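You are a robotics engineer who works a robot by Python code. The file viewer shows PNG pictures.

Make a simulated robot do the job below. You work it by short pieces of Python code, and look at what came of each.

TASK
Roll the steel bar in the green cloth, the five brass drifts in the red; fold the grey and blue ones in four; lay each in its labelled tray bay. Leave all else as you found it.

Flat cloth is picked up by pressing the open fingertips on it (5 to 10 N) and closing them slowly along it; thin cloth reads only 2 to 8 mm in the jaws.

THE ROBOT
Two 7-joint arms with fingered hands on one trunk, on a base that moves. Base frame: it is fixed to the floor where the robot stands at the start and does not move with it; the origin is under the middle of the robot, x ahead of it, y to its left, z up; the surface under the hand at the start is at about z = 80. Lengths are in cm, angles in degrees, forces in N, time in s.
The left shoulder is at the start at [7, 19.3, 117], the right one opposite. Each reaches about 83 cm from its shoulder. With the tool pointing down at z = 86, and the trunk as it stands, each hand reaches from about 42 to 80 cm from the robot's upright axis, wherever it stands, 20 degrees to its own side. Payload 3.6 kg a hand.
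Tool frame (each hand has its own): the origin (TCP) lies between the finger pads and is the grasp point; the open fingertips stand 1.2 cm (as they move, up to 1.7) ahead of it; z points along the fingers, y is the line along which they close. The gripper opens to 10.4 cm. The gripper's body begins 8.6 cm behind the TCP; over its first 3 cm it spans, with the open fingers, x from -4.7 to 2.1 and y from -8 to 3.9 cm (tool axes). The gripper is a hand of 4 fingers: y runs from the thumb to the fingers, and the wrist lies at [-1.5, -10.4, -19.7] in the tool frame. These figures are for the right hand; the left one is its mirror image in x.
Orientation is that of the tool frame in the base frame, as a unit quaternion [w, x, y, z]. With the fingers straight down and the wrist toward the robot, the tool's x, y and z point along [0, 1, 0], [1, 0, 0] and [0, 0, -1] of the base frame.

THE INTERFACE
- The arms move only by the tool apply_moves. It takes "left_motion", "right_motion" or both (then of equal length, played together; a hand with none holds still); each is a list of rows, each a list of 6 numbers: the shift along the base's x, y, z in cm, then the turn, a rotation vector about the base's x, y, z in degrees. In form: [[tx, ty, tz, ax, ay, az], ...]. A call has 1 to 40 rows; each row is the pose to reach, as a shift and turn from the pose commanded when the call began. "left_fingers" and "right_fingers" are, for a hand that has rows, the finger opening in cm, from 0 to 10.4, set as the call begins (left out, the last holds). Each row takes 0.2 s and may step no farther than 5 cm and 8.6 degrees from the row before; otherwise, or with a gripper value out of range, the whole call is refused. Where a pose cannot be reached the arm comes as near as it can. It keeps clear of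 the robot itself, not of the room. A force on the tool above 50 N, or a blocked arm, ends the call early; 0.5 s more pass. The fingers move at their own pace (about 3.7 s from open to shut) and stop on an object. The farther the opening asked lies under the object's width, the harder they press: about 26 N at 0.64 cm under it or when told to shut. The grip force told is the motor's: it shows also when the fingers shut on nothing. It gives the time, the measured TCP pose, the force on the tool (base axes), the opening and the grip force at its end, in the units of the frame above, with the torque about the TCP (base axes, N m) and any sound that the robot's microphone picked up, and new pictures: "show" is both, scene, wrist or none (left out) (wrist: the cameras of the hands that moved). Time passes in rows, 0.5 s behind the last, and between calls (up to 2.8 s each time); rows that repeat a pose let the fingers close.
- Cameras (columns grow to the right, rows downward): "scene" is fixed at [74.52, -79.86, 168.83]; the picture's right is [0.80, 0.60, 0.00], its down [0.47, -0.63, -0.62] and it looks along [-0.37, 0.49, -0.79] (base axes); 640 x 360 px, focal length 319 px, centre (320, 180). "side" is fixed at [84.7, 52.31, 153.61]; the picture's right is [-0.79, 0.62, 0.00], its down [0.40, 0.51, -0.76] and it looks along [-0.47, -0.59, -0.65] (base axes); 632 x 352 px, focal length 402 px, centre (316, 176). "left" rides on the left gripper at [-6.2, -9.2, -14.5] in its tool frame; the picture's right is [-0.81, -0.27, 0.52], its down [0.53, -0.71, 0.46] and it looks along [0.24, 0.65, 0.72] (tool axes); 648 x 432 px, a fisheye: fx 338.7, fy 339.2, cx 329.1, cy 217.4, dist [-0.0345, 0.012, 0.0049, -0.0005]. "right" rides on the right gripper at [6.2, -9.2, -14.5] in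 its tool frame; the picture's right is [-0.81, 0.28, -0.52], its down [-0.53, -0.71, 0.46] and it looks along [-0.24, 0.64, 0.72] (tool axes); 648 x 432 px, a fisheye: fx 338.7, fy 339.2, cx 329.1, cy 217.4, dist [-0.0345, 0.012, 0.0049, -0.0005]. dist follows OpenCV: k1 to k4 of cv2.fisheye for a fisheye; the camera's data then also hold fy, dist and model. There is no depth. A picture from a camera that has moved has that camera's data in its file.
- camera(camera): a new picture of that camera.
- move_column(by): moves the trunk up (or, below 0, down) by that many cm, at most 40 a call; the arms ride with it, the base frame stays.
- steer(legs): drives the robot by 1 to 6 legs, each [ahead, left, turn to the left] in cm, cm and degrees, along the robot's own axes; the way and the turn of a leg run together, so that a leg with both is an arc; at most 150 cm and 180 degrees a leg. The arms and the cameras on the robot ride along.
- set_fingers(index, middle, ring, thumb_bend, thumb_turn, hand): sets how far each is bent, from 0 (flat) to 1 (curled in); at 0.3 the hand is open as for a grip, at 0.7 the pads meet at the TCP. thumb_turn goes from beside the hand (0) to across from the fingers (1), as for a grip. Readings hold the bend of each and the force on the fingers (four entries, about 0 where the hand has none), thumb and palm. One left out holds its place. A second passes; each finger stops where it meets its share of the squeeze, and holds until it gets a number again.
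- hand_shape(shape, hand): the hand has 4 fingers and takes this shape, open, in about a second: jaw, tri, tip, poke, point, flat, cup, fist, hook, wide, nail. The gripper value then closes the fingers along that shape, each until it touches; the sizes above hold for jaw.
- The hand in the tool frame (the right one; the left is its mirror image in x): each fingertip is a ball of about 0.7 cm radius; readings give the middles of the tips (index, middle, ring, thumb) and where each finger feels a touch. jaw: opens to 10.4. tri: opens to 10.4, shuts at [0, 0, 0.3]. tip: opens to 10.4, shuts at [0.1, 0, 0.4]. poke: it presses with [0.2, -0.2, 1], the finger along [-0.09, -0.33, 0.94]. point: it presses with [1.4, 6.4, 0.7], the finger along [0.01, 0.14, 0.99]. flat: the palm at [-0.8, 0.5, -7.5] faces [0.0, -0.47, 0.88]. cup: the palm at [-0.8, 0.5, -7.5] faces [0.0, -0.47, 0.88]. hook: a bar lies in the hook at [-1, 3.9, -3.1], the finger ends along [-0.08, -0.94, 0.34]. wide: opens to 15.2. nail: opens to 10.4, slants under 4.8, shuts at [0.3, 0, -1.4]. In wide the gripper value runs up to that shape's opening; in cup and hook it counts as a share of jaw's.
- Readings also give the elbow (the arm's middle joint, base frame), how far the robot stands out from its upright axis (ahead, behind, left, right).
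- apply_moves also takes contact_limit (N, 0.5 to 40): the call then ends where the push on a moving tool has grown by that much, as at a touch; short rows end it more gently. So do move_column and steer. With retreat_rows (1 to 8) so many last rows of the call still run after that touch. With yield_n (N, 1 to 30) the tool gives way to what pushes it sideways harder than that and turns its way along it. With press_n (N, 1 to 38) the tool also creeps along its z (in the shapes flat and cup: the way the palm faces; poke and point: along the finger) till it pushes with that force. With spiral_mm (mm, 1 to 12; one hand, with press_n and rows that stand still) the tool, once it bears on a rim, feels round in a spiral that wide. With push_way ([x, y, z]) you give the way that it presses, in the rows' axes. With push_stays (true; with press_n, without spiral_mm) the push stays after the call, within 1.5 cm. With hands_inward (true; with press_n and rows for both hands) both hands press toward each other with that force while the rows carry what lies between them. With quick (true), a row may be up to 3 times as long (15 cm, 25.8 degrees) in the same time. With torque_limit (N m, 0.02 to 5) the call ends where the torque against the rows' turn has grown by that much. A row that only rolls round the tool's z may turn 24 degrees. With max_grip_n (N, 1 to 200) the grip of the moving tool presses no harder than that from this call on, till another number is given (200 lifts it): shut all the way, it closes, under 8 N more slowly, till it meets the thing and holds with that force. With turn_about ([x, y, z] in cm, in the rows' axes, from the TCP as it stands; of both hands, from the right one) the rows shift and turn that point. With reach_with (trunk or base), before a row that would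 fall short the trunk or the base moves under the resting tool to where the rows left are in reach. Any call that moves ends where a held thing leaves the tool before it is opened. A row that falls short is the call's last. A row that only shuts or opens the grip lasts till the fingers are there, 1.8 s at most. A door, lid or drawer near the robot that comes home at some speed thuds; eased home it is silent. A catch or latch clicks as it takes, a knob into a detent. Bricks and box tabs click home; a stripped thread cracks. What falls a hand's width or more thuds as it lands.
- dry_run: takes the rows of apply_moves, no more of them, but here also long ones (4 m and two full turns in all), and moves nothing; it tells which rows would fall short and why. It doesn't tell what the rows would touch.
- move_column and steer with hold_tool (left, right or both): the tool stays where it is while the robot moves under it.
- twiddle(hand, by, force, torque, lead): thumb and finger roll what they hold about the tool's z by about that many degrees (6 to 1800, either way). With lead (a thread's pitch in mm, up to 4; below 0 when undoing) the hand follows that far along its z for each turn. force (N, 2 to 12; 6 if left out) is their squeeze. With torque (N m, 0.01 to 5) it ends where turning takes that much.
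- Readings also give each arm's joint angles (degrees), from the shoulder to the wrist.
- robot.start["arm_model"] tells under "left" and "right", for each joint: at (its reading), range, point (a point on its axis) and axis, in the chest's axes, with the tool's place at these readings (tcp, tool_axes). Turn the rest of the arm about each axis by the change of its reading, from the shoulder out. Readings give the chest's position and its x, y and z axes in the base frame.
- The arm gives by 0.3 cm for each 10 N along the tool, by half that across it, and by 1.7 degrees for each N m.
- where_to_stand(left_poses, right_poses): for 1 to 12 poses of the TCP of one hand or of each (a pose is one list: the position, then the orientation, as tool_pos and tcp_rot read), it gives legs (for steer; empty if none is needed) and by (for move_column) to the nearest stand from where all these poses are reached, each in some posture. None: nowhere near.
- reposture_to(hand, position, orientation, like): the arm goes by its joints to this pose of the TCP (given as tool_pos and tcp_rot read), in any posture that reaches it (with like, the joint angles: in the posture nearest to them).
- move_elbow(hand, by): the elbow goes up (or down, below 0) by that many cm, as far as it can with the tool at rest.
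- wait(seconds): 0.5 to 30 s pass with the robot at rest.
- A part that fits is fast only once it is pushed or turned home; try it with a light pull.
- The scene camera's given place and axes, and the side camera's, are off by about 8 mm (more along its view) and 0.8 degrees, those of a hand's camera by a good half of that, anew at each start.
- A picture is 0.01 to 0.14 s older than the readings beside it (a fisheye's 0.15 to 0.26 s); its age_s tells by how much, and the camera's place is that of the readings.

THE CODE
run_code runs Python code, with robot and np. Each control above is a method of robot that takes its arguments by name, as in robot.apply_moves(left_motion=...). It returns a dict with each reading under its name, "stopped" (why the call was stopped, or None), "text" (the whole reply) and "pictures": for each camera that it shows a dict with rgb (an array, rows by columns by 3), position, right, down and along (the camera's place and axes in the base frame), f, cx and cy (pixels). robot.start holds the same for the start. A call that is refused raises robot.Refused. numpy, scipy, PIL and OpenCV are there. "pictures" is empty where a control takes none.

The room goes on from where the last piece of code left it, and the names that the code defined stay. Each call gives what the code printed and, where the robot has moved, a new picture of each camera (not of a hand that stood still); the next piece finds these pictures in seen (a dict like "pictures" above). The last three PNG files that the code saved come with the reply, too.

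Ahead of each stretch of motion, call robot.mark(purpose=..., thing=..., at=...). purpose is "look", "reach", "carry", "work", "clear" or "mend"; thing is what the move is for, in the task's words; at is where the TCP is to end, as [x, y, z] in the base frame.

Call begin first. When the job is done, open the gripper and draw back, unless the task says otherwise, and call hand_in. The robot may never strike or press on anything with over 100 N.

Request:
begin()

```text
The code runs in /workdir/runs/start0.
time: 0.0
left_tool_pos: [51.37, 34.27, 94.81]
left_tcp_rot: [-0.001, 0.707, 0.707, -0.001]
left_contact_force: [0.0, 0.0, 0.0]
left_torque: [0.0, 0.0, 0.0]
left_finger_gap: 10.37
left_finger_force: 0.1
left_shape: jaw
left_bend: [0.3, 0.3, 0.3, 0.3, 0.97]
left_finger forces: [0.0, 0.1, 0.0, 0.0, 0.0, 0.1]
left_fingertips: [[-0.67, 5.82, 0.37], [1.16, 5.96, 0.34], [2.81, 5.99, 0.04], [-0.01, -5.9, 0.21]]
left_joint angles: [51.6, 58.0, -8.8, 113.5, 51.8, -83.2, 24.6]
left_elbow: [16.4, 45.5, 102.6]
right_tool_pos: [30.0, -38.21, 93.18]
right_tcp_rot: [0.0, 0.707, 0.707, 0.0]
right_contact_force: [0.0, 0.0, 0.0]
right_torque: [0.0, 0.0, 0.0]
right_finger_gap: 10.37
right_finger_force: 0.1
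right_shape: jaw
right_bend: [0.3, 0.3, 0.3, 0.3, 0.97]
right_finger forces: [0.1, 0.0, 0.0, 0.0, 0.0, 0.1]
right_fingertips: [[0.59, 5.79, 0.28], [-1.15, 5.87, 0.35], [-2.79, 5.87, -0.03], [-0.05, -5.95, 0.15]]
right_joint angles: [-4.8, 37.3, 55.1, 143.7, 62.8, -90.3, 5.8]
right_elbow: [-4.2, -40.1, 96.4]
trunk travel left (down, up): [-40.3, 13.3]
robot x, y, heading: [0.42, -0.37, 0.1]
stands out: [59.0, 26.0, 53.0, 48.0]
chest position: [5.23, 0.0, 117.93]
chest axes: [[0.8829, 0.0, -0.4695], [0.0, 1.0, 0.0], [0.4695, 0.0, 0.8829]]
at 0 s; pictures: scene, right, left, side
```

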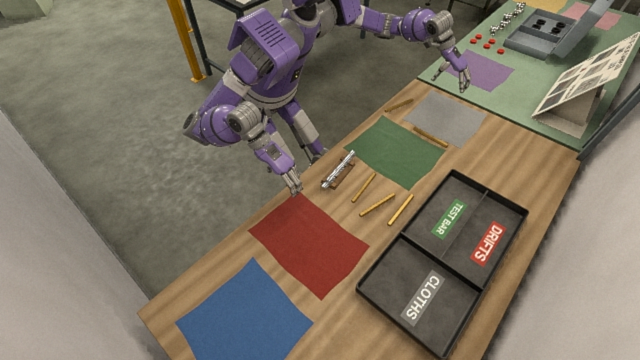

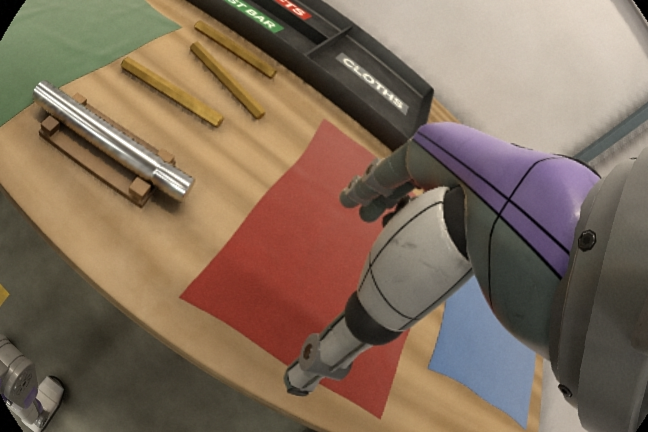

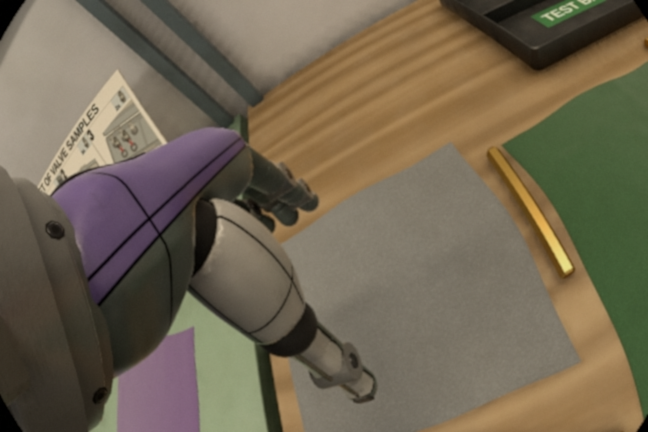

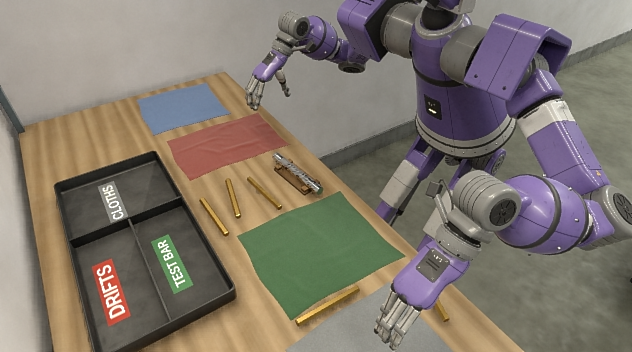

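```python
import numpy as np, cv2, json
from PIL import Image
print(robot.start.keys())
P=robot.start['pictures']
for k,v in P.items():
    print(k,{kk:(vv if kk!='rgb' else vv.shape) for kk,vv in v.items()})
print(robot.start['arm_model'])
def up(img,s=3,box=None,name='t.png'):
    if box is not None:
        img=img[box[1]:box[3],box[0]:box[2]]
    im=cv2.resize(img,None,fx=s,fy=s,interpolation=cv2.INTER_CUBIC)
    Image.fromarray(im).save(name)
up(P['scene']['rgb'],3,name='scene0.png')
up(P['side']['rgb'],3,name='side0.png')
```

```text
dict_keys(['stopped', 'text', 'time', 'left_tool_pos', 'left_tcp_rot', 'left_contact_force', 'left_torque', 'left_finger_gap', 'left_finger_force', 'left_shape', 'left_bend', 'left_finger forces', 'left_fingertips', 'left_joint angles', 'left_elbow', 'right_tool_pos', 'right_tcp_rot', 'right_contact_force', 'right_torque', 'right_finger_gap', 'right_finger_force', 'right_shape', 'right_bend', 'right_finger forces', 'right_fingertips', 'right_joint angles', 'right_elbow', 'trunk travel left (down, up)', 'robot x, y, heading', 'stands out', 'chest position', 'chest axes', 'pictures', 'arm_model'])
scene {'position': array([ 74.52, -79.86, 168.83]), 'right': array([0.7991, 0.6012, 0.    ]), 'down': array([ 0.4726, -0.6282, -0.6181]), 'along': array([-0.3716,  0.494 , -0.7861]), 'f': 319.2, 'cx': 320.0, 'cy': 180.0, 'age_s': 0.04, 'rgb': (360, 640, 3)}
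right {'position': array([ 20.8 , -32.04, 107.7 ]), 'right': array([ 0.274 , -0.8103,  0.518 ]), 'down': array([-0.7125, -0.5328, -0.4565]), 'along': array([ 0.6458, -0.2441, -0.7234]), 'f': 338.7, 'cx': 329.1, 'cy': 217.4, 'fy': 339.2, 'dist': array([-0.0345,  0.012 ,  0.0049, -0.0005]), 'model': 'fisheye', 'age_s': 0.176, 'rgb': (432, 648, 3)}
left {'position': array([ 42.24,  28.09, 109.27]), 'right': array([-0.275 , -0.8103, -0.5175]), 'down': array([-0.7129,  0.5329, -0.4558]), 'along': array([ 0.6451,  0.2436, -0.7242]), 'f': 338.7, 'cx': 329.1, 'cy': 217.4, 'fy': 339.2, 'dist': array([-0.0345,  0.012 ,  0.0049, -0.0005]), 'model': 'fisheye', 'age_s': 0.226, 'rgb': (432, 648, 3)}
side {'position': array([ 84.7 ,  52.31, 153.61]), 'right': array([-0.7854,  0.619 ,  0.    ]), 'down': array([ 0.4046,  0.5134, -0.7568]), 'along': array([-0.4684, -0.5944, -0.6537]), 'f': 401.9, 'cx': 316.0, 'cy': 176.0, 'age_s': 0.044, 'rgb': (352, 632, 3)}
{'left': {'at': [51.6, 57.99, -8.81, 113.51, 51.76, -83.16, 24.57], 'range': [[-66.0, 170.0], [-23.0, 147.0], [-147.0, 147.0], [2.0, 144.0], [-164.0, 164.0], [-115.0, 115.0], [-172.0, 172.0]], 'point': [[2.0, 12.46, 0.0], [2.0, 19.26, 0.0], [5.89, 27.2, -3.08], [17.05, 45.48, -8.25], [23.51, 43.85, -1.25], [33.12, 35.77, 13.78], [38.1, 35.77, 11.45]], 'axis': [[0.0, -1.0, 0.0], [0.6212, 0.0, 0.7837], [-0.4154, -0.8479, 0.3293], [0.5615, -0.5239, -0.6405], [-0.4905, 0.4127, -0.7675], [-0.1758, -0.9095, -0.3766], [-0.9059, -0.0003, 0.4236]], 'slides': [False, False, False, False, False, False, False], 'tcp': [51.59, 34.27, 1.25], 'tool_axes': [[-0.0003, 1.0, 0.0], [0.8834, 0.0003, 0.4685], [0.4685, 0.0001, -0.8834]]}, 'right': {'at': [-4.76, 37.28, 55.1, 143.7, 62.81, -90.32, 5.82], 'range': [[-66.0, 170.0], [-23.0, 147.0], [-147.0, 147.0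], [2.0, 144.0], [-164.0, 164.0], [-115.0, 115.0], [-172.0, 172.0]], 'point': [[2.0, -12.46, 0.0], [2.0, -19.26, 0.0], [1.38, -24.93, -7.42], [1.72, -40.06, -23.43], [6.87, -41.7, -15.42], [15.0, -39.71, 2.29], [19.99, -39.71, -0.04]], 'axis': [[0.0, -1.0, 0.0], [-0.9966, 0.0, 0.0829], [-0.066, -0.6057, -0.7929], [-0.7886, -0.4552, 0.4133], [0.415, 0.1019, 0.9041], [0.0431, -0.9948, 0.0923], [0.9064, 0.0001, -0.4224]], 'slides': [False, False, False, False, False, False, False], 'tcp': [33.49, -38.21, -10.22], 'tool_axes': [[-0.0003, 1.0, -0.0003], [0.8828, 0.0004, 0.4697], [0.4697, -0.0002, -0.8828]]}}
at 0 s; pictures: scene0.png, side0.png
```

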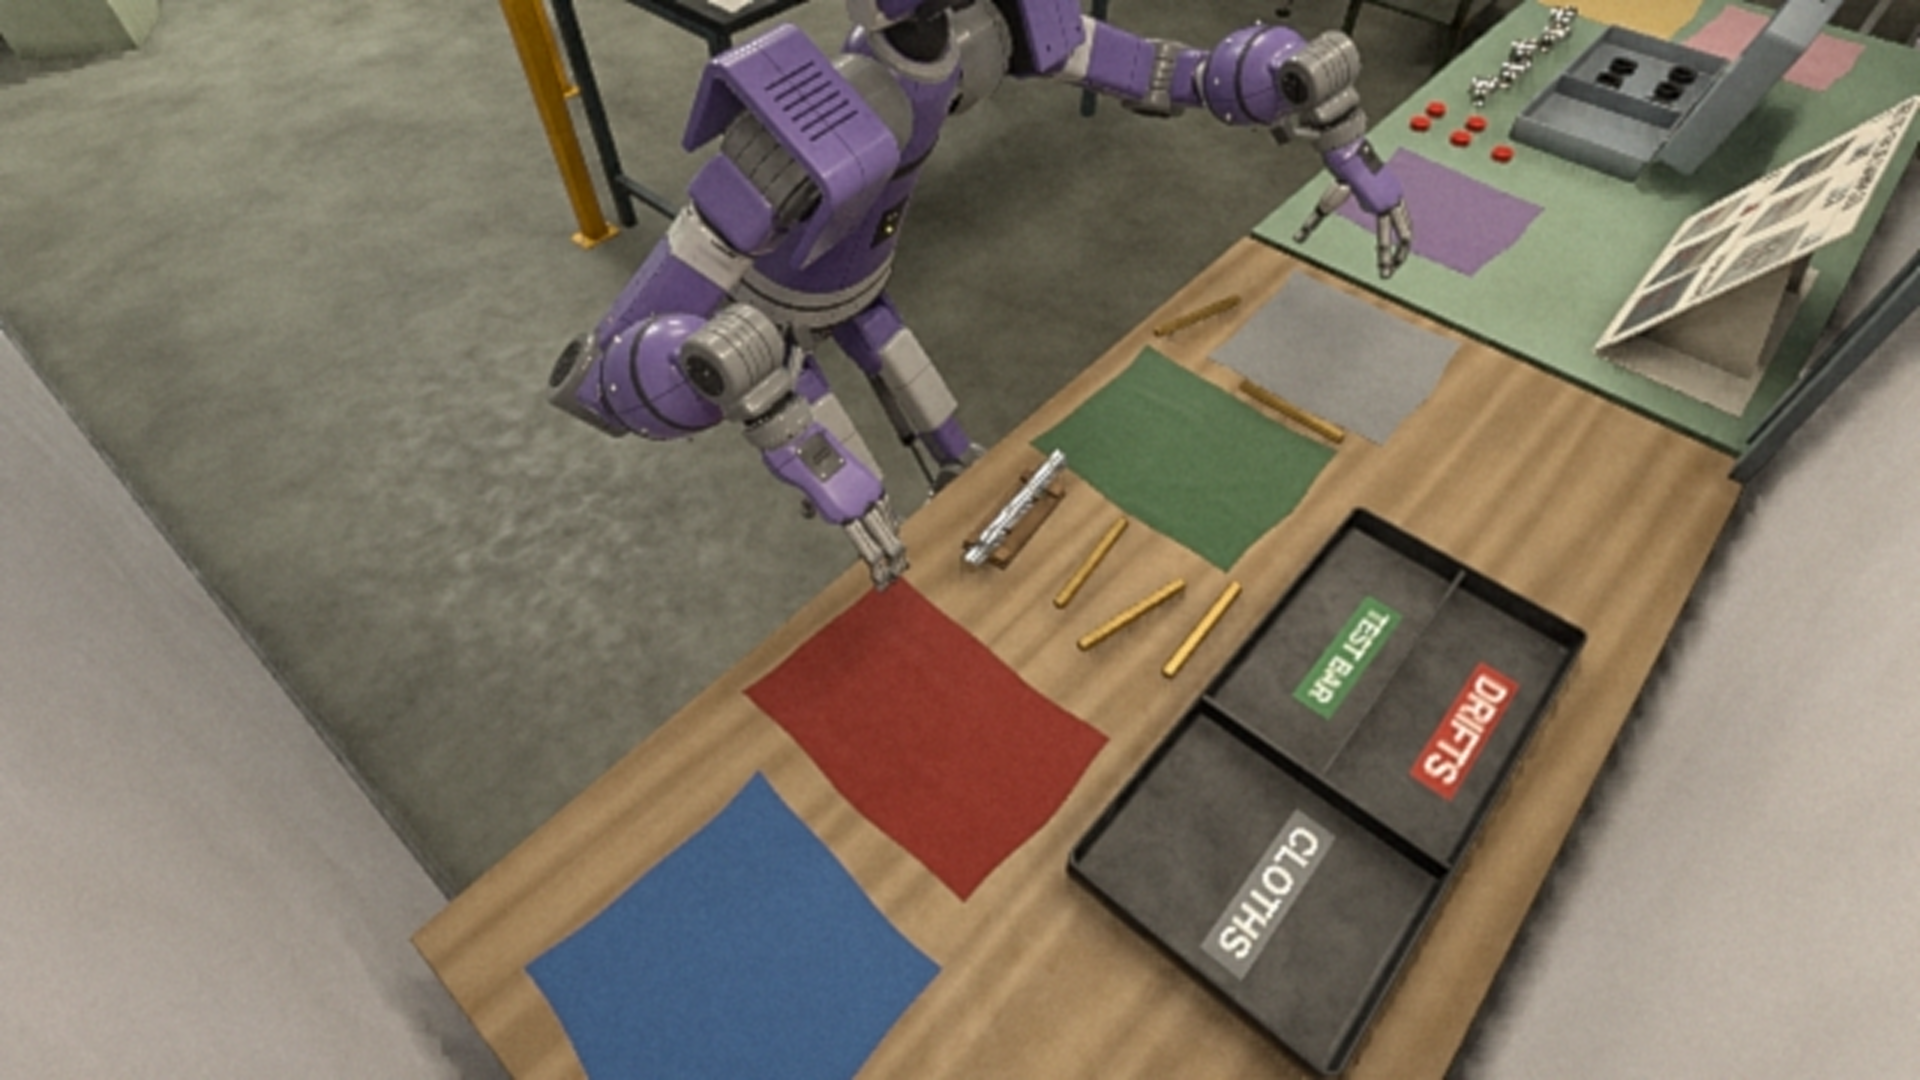

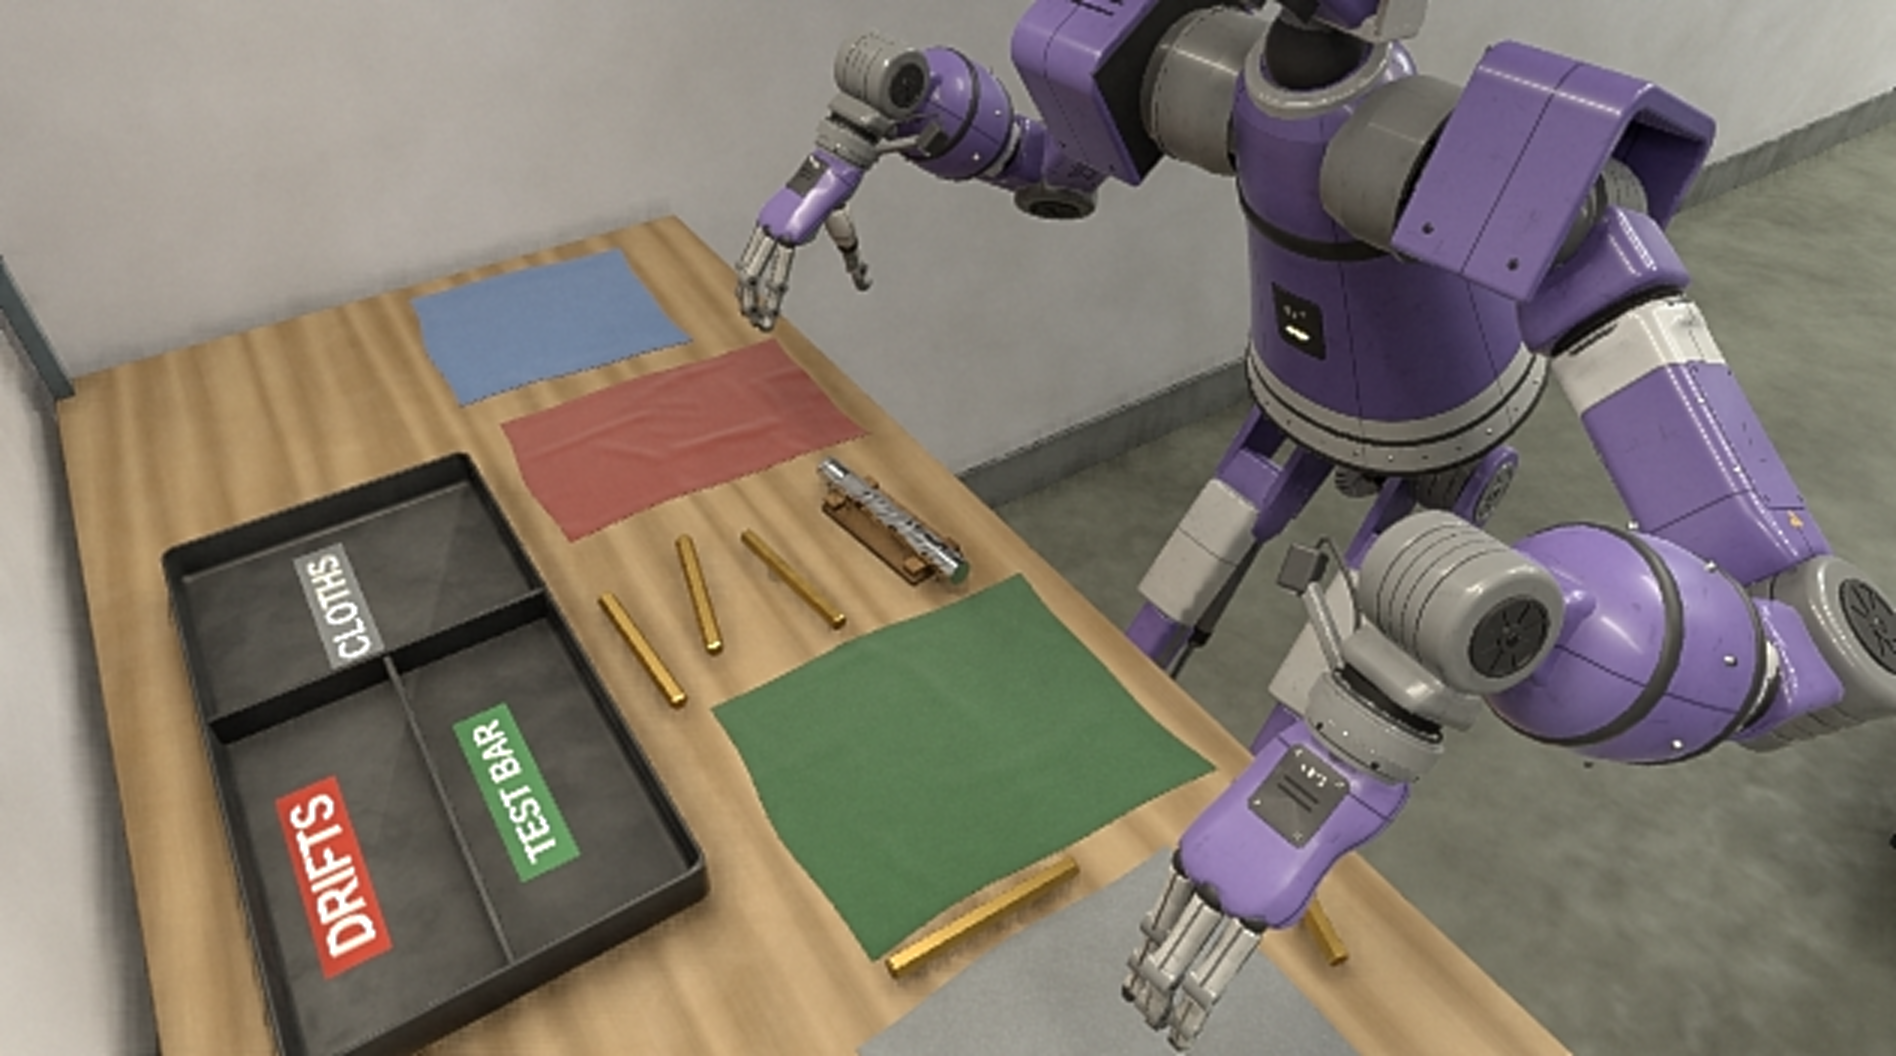

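```python
def proj(c,X):
    X=np.atleast_2d(np.array(X,float))-c['position']
    x=X@c['right'];y=X@c['down'];z=X@c['along']
    if c.get('model')=='fisheye':
        r=np.hypot(x,y); th=np.arctan2(r,z); k=c['dist']
        td=th*(1+k[0]*th**2+k[1]*th**4+k[2]*th**6+k[3]*th**8)
        s=td/np.maximum(r,1e-9)
        u=c['f']*x*s+c['cx'];v=c['fy']*y*s+c['cy']
        u=np.where(th>1.45,-1e4,u)
        return np.stack([u,v],-1)
    u=c['f']*x/z+c['cx'];v=c['f']*y/z+c['cy']
    u=np.where(z<=0,-1e4,u)
    return np.stack([u,v],-1)
def ray(c,u,v):
    if c.get('model')=='fisheye':
        a=(u-c['cx'])/c['f'];b=(v-c['cy'])/c['fy'];td=np.hypot(a,b);k=c['dist'];th=td
        for i in range(20):
            f=th*(1+k[0]*th**2+k[1]*th**4+k[2]*th**6+k[3]*th**8)-td
            df=1+3*k[0]*th**2+5*k[1]*th**4+7*k[2]*th**6+9*k[3]*th**8
            th-=f/df
        d=np.sin(th)*(a*c['right']+b*c['down'])/max(td,1e-9)+np.cos(th)*c['along']
    else:
        d=(u-c['cx'])/c['f']*c['right']+(v-c['cy'])/c['f']*c['down']+c['along']
    return d/np.linalg.norm(d)
def bp(c,u,v,z=80.):
    d=ray(c,u,v);t=(z-c['position'][2])/d[2]
    return c['position']+t*d
def tri(obs):
    A=np.zeros((3,3));b=np.zeros(3)
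    for c,u,v in obs:
        d=ray(c,u,v);M=np.eye(3)-np.outer(d,d);A+=M;b+=M@c['position']
    X=np.linalg.solve(A,b)
    return X,[float(np.linalg.norm(np.cross(X-c['position'],ray(c,u,v)))) for c,u,v in obs]
def ortho(c,x0,x1,y0,y1,z=80.,s=10,name=None,grid=5):
    # picture: up = +x, left = +y
    W=int((y1-y0)*s);H=int((x1-x0)*s)
    yy=y1-(np.arange(W)+.5)/s; xx=x1-(np.arange(H)+.5)/s
    Y,X=np.meshgrid(yy,xx)
    uv=proj(c,np.stack([X.ravel(),Y.ravel(),np.full(X.size,z)],-1)).astype(np.float32)
    im=cv2.remap(c['rgb'],(uv[:,0].reshape(H,W)-0.5),(uv[:,1].reshape(H,W)-0.5),cv2.INTER_CUBIC)
    if grid:
        ov=im.copy()
        for x in np.arange(np.ceil(x0/grid)*grid,x1,grid):
            r=int((x1-x)*s);cv2.line(ov,(0,r),(W,r),(255,255,255),1)
        for y in np.arange(np.ceil(y0/grid)*grid,y1,grid):
            q=int((y1-y)*s);cv2.line(ov,(q,0),(q,H),(255,255,255),1)
        im=cv2.addWeighted(ov,.25,im,.75,0)
        for x in np.arange(np.ceil(x0/grid)*grid,x1,grid):
            r=int((x1-x)*s);cv2.putText(im,'%g'%x,(2,r+4),cv2.FONT_HERSHEY_SIMPLEX,.42,(255,255,0),1,cv2.LINE_AA)
        for y in np.arange(np.ceil(y0/grid)*grid,y1,grid):
            q=int((y1-y)*s);cv2.putText(im,'%g'%y,(q-10,12),cv2.FONT_HERSHEY_SIMPLEX,.42,(255,255,0),1,cv2.LINE_AA)
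    if name: Image.fromarray(im).save(name)
    return im
P0=P
_=ortho(P['scene'],15,100,-90,60,s=12,name='o_scene.png')
_=ortho(P['side'],15,100,-90,60,s=12,name='o_side.png')
a=ortho(P['right'],15,100,-90,60,s=12);b=ortho(P['left'],15,100,-90,60,s=12)
m=a.copy();m[:,:60*12]=b[:,:60*12];Image.fromarray(m).save('o_h.png')
```

```text
at 0 s; pictures: o_scene.png, o_side.png, o_h.png
```

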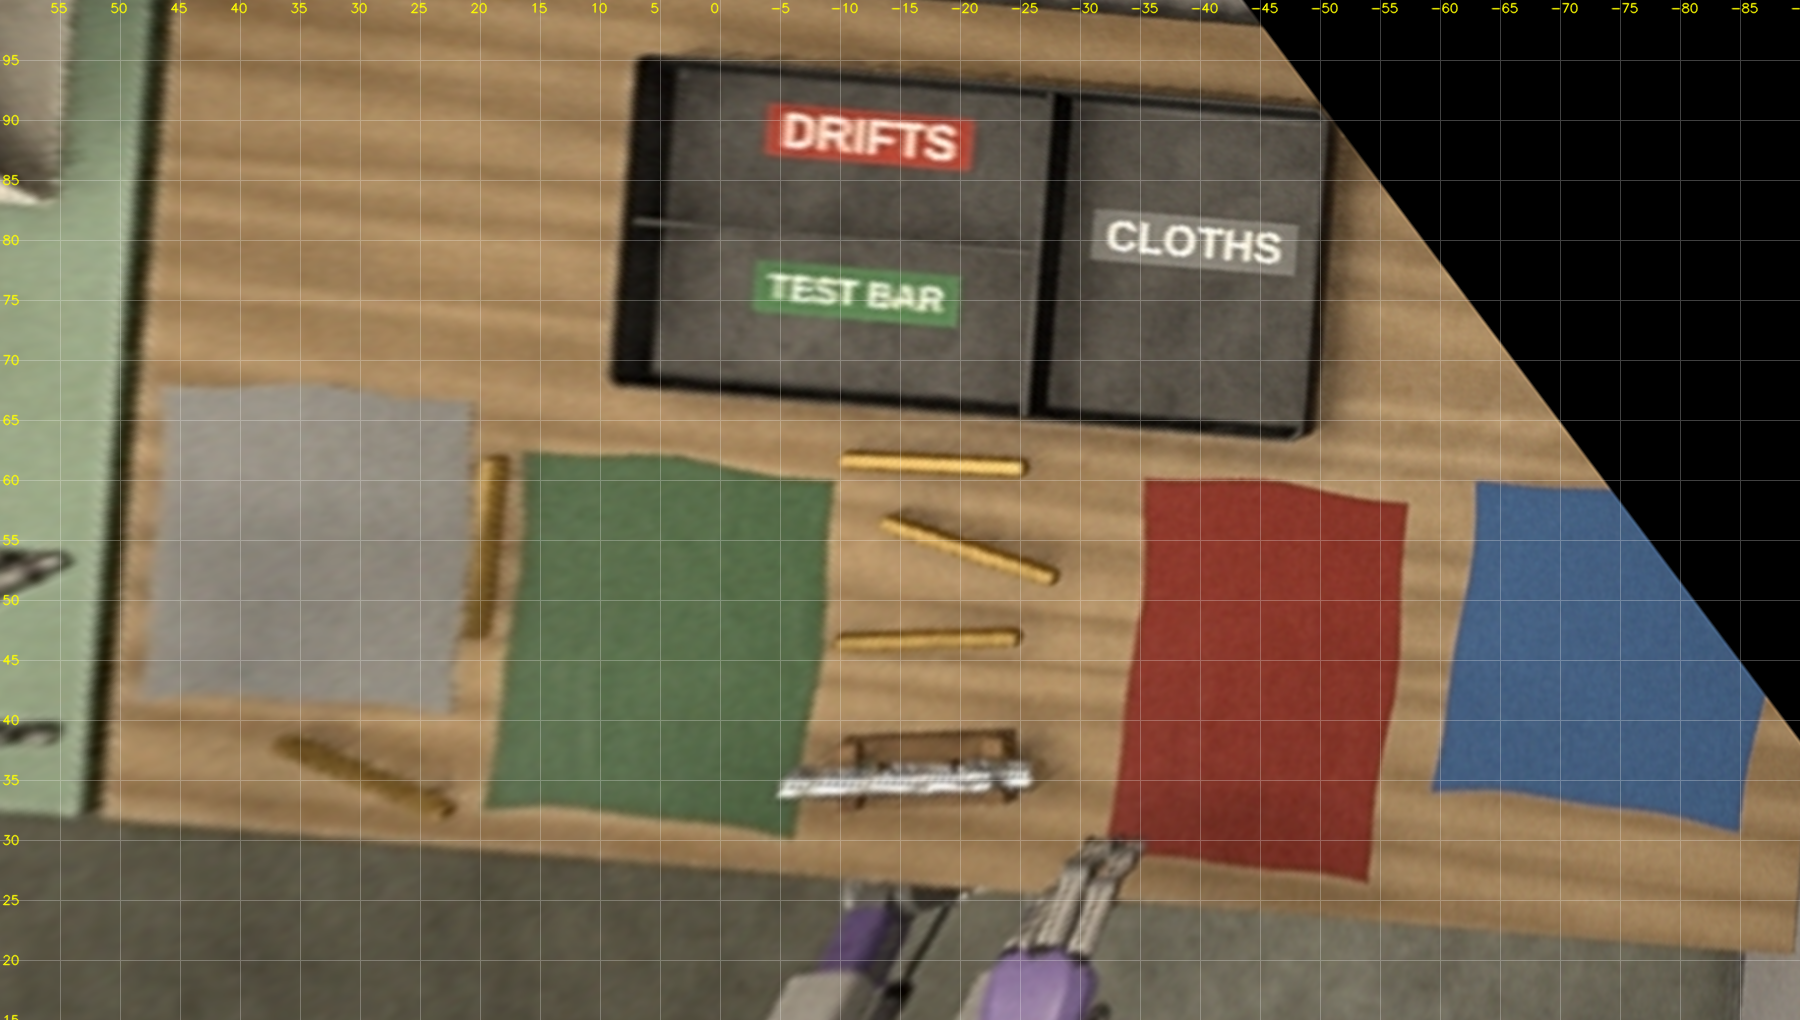

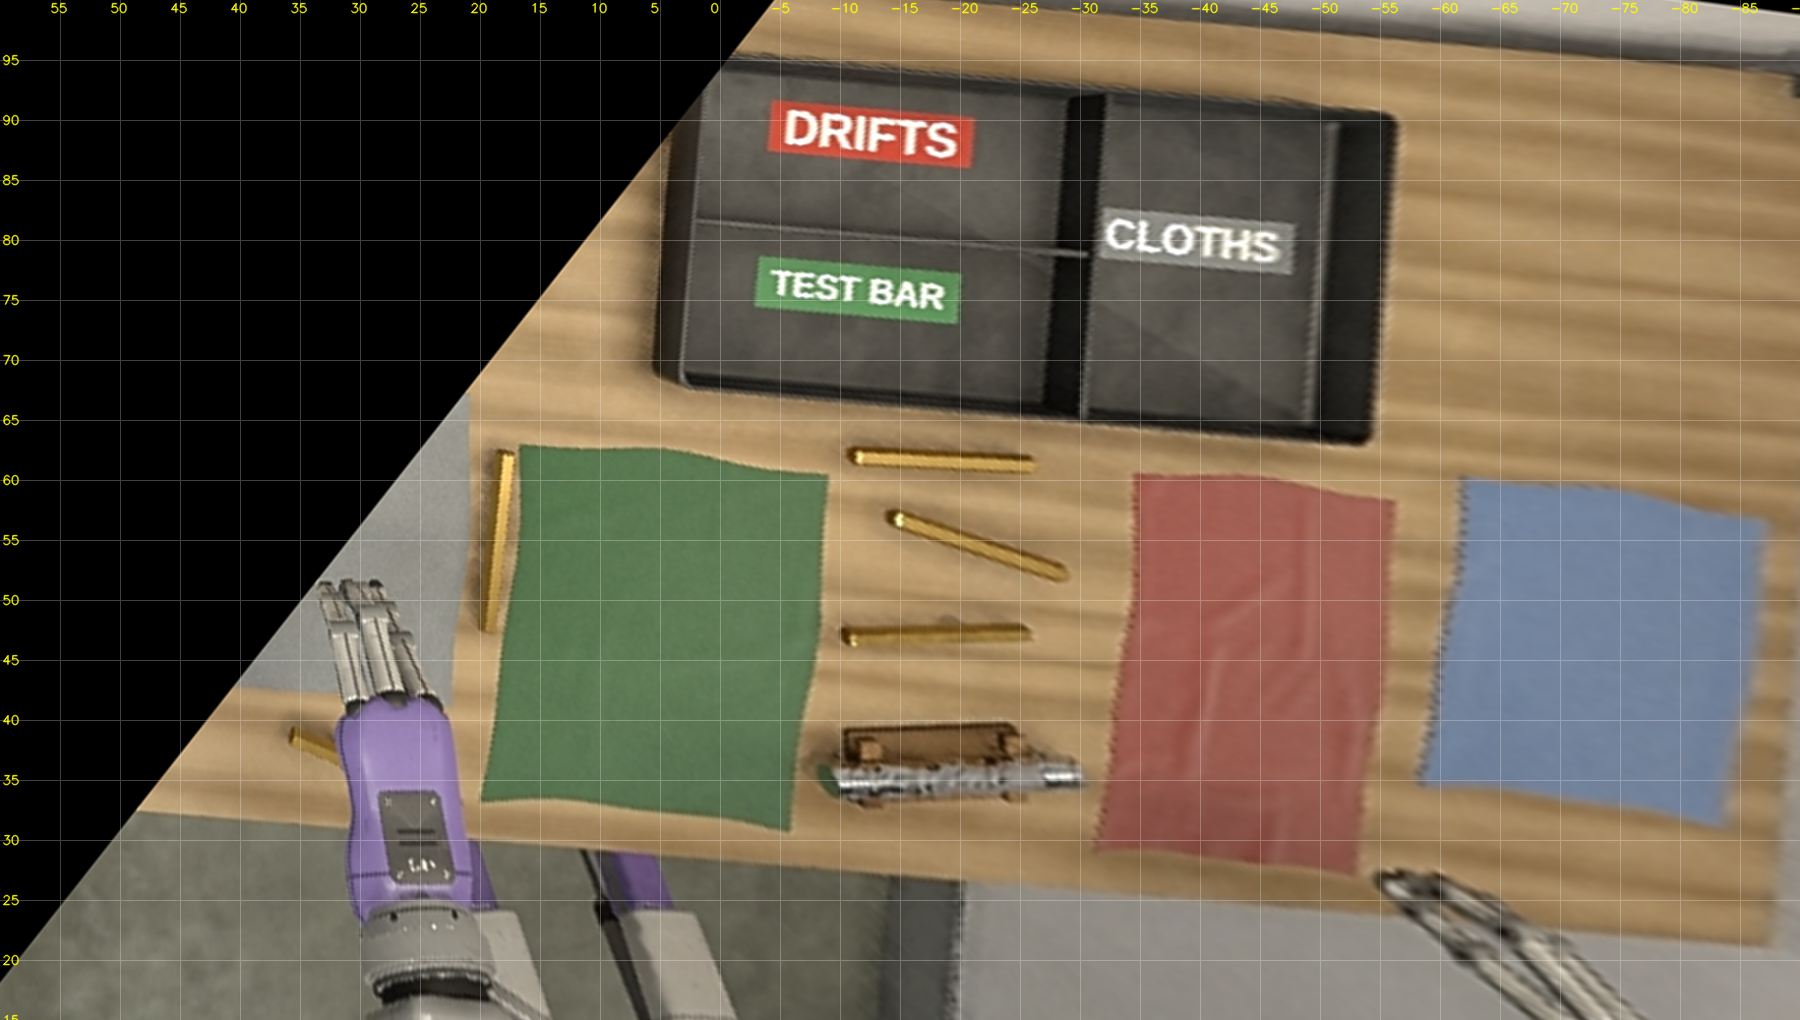

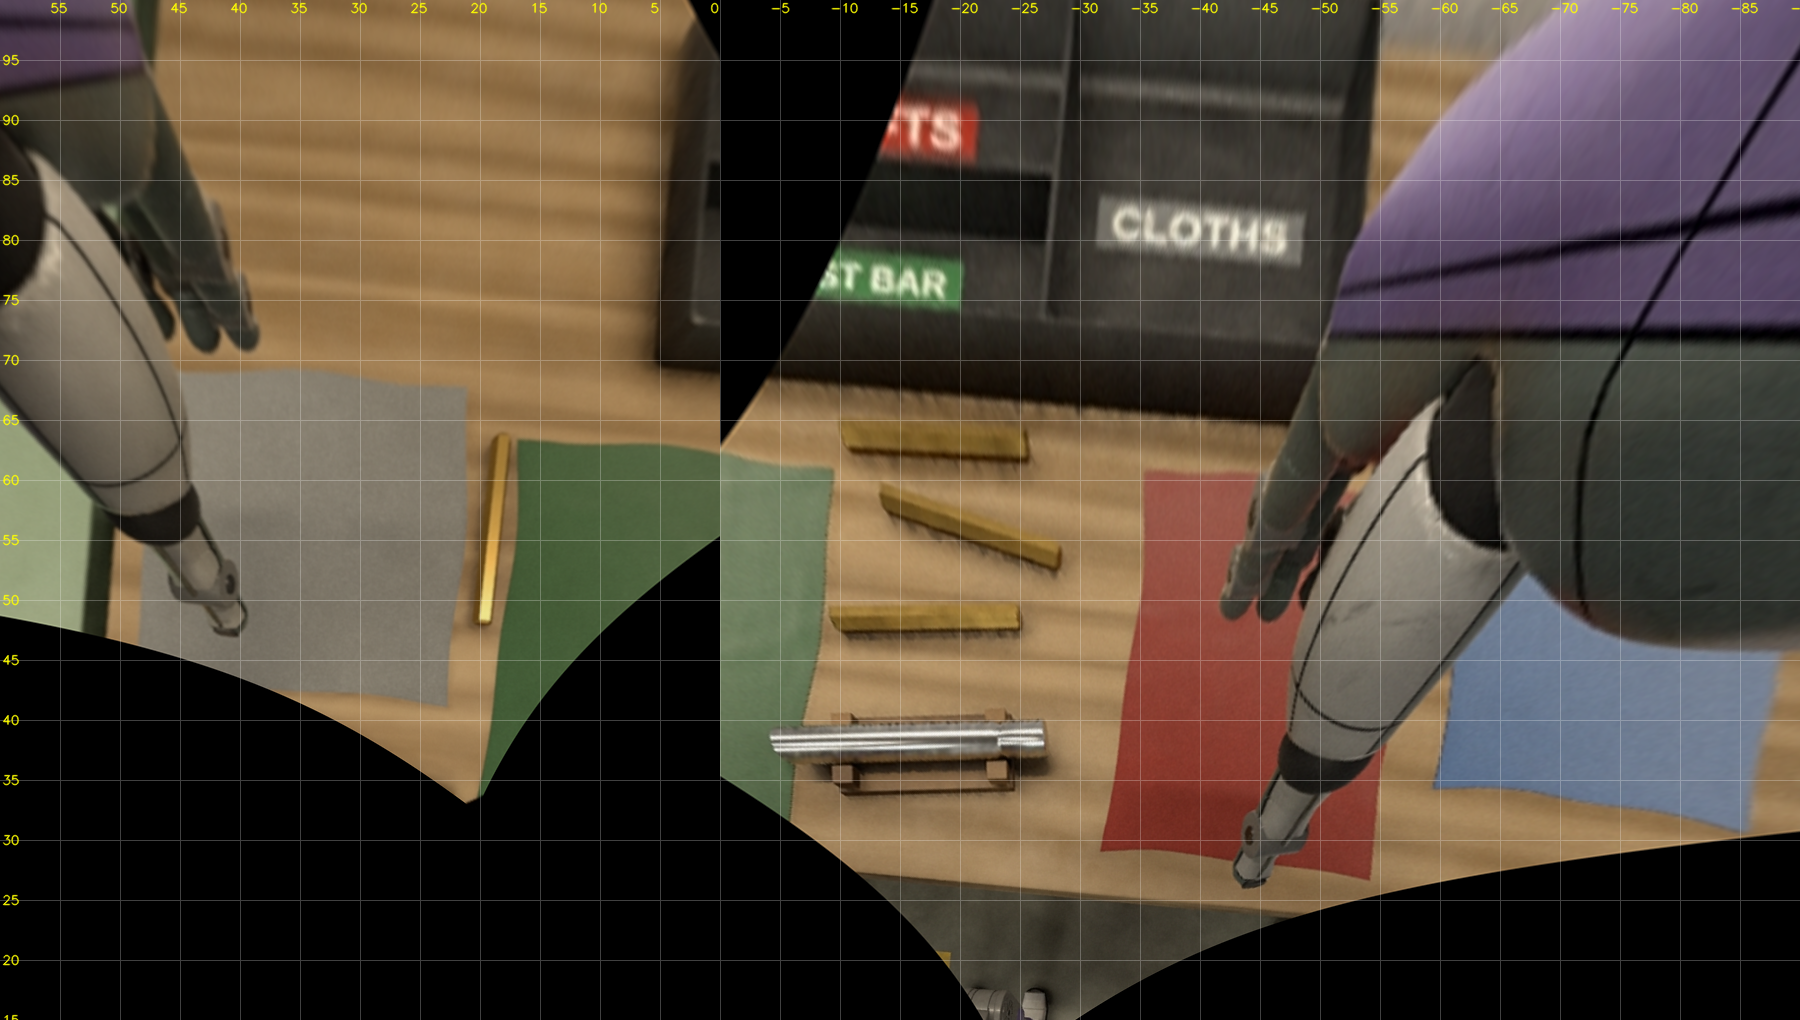

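```python
from scipy.spatial.transform import Rotation as Rot, Slerp
from scipy.optimize import least_squares
def corner(c,p,inward,z=80.,R=3.0,s=20,show=False):
    # refine a cloth corner near p (x,y); inward: vector toward cloth centre
    x0,x1,y0,y1=p[0]-R-1,p[0]+R+1,p[1]-R-1,p[1]+R+1
    im=ortho(c,x0,x1,y0,y1,z=z,s=s,grid=0).astype(np.float32)
    im=cv2.GaussianBlur(im,(0,0),1.5)
    ch=im/np.maximum(im.sum(-1,keepdims=True),1)
    f=np.concatenate([ch*4,im.sum(-1,keepdims=True)/765.],-1)
    inw=np.array(inward,float);inw/=np.linalg.norm(inw)
    def px(q):return int((y1-q[1])*s),int((x1-q[0])*s)
    u,v=px(np.array(p)+inw*2.5);fi=f[v-6:v+6,u-6:u+6].mean((0,1))
    fo=np.median(np.array([f[px(np.array(p)+d)[::-1]] for d in [-inw*1.5,np.array([-inw[0],0])*2.2,np.array([-inw[0]*2.2,inw[1]*2]),np.array([0,-inw[1]])*2,np.array([inw[0]*2,-inw[1]*2])]]),0)
    t=((f-fo)@(fi-fo))/((fi-fo)@(fi-fo))
    m=(t>.5).astype(np.uint8)
    n,lab=cv2.connectedComponents(m);m=(lab==lab[v,u]).astype(np.uint8)
    cs=max(cv2.findContours(m,cv2.RETR_EXTERNAL,cv2.CHAIN_APPROX_NONE)[0],key=len)[:,0,:].astype(float)
    W=np.stack([x1-(cs[:,1]+.5)/s,y1-(cs[:,0]+.5)/s],-1)
    k=np.argmin(W@inw);c0=W[k];d=W-c0;r=np.linalg.norm(d,axis=1)
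    side=np.sign(inw[0]*d[:,1]-inw[1]*d[:,0]);L=[]
    for sg in(1,-1):
        q=W[(side==sg)&(r>.5)&(r<2.6)]
        mu=q.mean(0);nn=np.linalg.svd(q-mu)[2][1];L.append((nn,nn@mu))
    X=np.linalg.solve(np.array([L[0][0],L[1][0]]),np.array([L[0][1],L[1][1]]))
    return X
CL={'green':[(62.6,16.5),(60.4,-9.3),(30.5,-6),(33,19.7)],'red':[(60.3,-35),(58.2,-56.8),(26.8,-53.7),(29,-31.7)],
'grey':[(68,46.3),(66.8,20.8),(41,22.5),(42,48)],'blue':[(60,-62.5),(56.7,-87.7),(31,-84.8),(34.3,-59)]}
vis={'scene':['green0','green1','green2','green3','red0','red1','red2','grey0','grey1','grey2','grey3','blue0','blue2','blue3'],
'side':['green0','green1','green2','green3','red0','red1','red2','red3','blue0','blue1','blue2','blue3'],
'right':['green1','red0','red2','red3','blue2','blue3'],'left':['green0','grey1','grey2']}
OBS=[]
for cam,l in vis.items():
    for n in l:
        pts=np.array(CL[n[:-1]]);p=pts[int(n[-1])]
        try:
            X=corner(P0[cam],p,pts.mean(0)-p);uv=proj(P0[cam],[X[0],X[1],80])[0]
            OBS.append((cam,P0[cam],n,uv));print(cam,n,X.round(2),uv.round(1))
        except Exception as e: print(cam,n,'fail',e)
up(P0['right']['rgb'],4,(0,0,330,240),'a.png')
up(P0['side']['rgb'],8,(190,140,340,240),'b.png')
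up(P0['left']['rgb'],2.5,None,'c.png')
```

```text
scene green0 [62.21 16.31] [445.6 150.4]
scene green1 [59.81 -9.3 ] [408.9 190.5]
scene green2 [30.24 -5.91] [343.6 147.6]
scene green3 [32.73 19.36] [382.4 115.5]
scene red0 [ 60.01 -35.48] [369.6 246.3]
scene red1 [ 57.95 -57.23] [321.3 300.3]
scene red2 [ 26.64 -53.79] [248.2 230.5]
scene grey0 [67.72 46.71] [487.2 114.2]
scene grey1 [66.58 20.74] [461.1 148.6]
scene grey2 [40.4  22.46] [402.2 118.8]
scene grey3 [41.62 48.58] [431.7  89.3]
scene blue0 [ 59.86 -63.07] [313.8 323. ]
scene blue2 [ 30.66 -84.86] [174.8 322.4]
scene blue3 [ 34.1 -59.3] [253.  256.9]
side green0 [62.9  16.63] [290.9 320.4]
side green1 [60.36 -8.93] [237.3 236.4]
side green2 [30.76 -5.65] [340.2 191.4]
side green3 [33.26 19.86] [405.2 256.1]
side red0 [ 60.59 -34.53] [190. 181.]
side red1 [ 58.25 -56.26] [166.8 141.5]
side red2 [ 27.04 -52.86] [258.1 112.9]
side red3 [ 29.25 -31.43] [289.1 144.5]
side blue0 [ 60.2  -61.95] [153.7 135.4]
side blue1 [ 56.6 -87.4] [136.6  99.7]
side blue2 [ 30.87 -83.9 ] [206.5  82.2]
side blue3 [ 34.52 -58.13] [231.2 113.6]
right green1 [60.98 -9.49] [182.6  27.3]
right red0 [ 60.86 -35.37] [324.4 118.2]
right red2 [ 26.68 -54.12] [380.4 419. ]
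right red3 [ 29.09 -31.71] [179.4 297.1]
right blue2 [ 30.33 -88.78] [533.6 433.3]
right blue3 [ 34.29 -59.44] [427.8 368.3]
left green0 [63.33 16.84] [501.9 145.4]
left grey1 [67.78 21.05] [450.6 141.5]
left grey2 [41.08 22.76] [581.  361.9]
at 0 s; pictures: a.png, b.png, c.png
```

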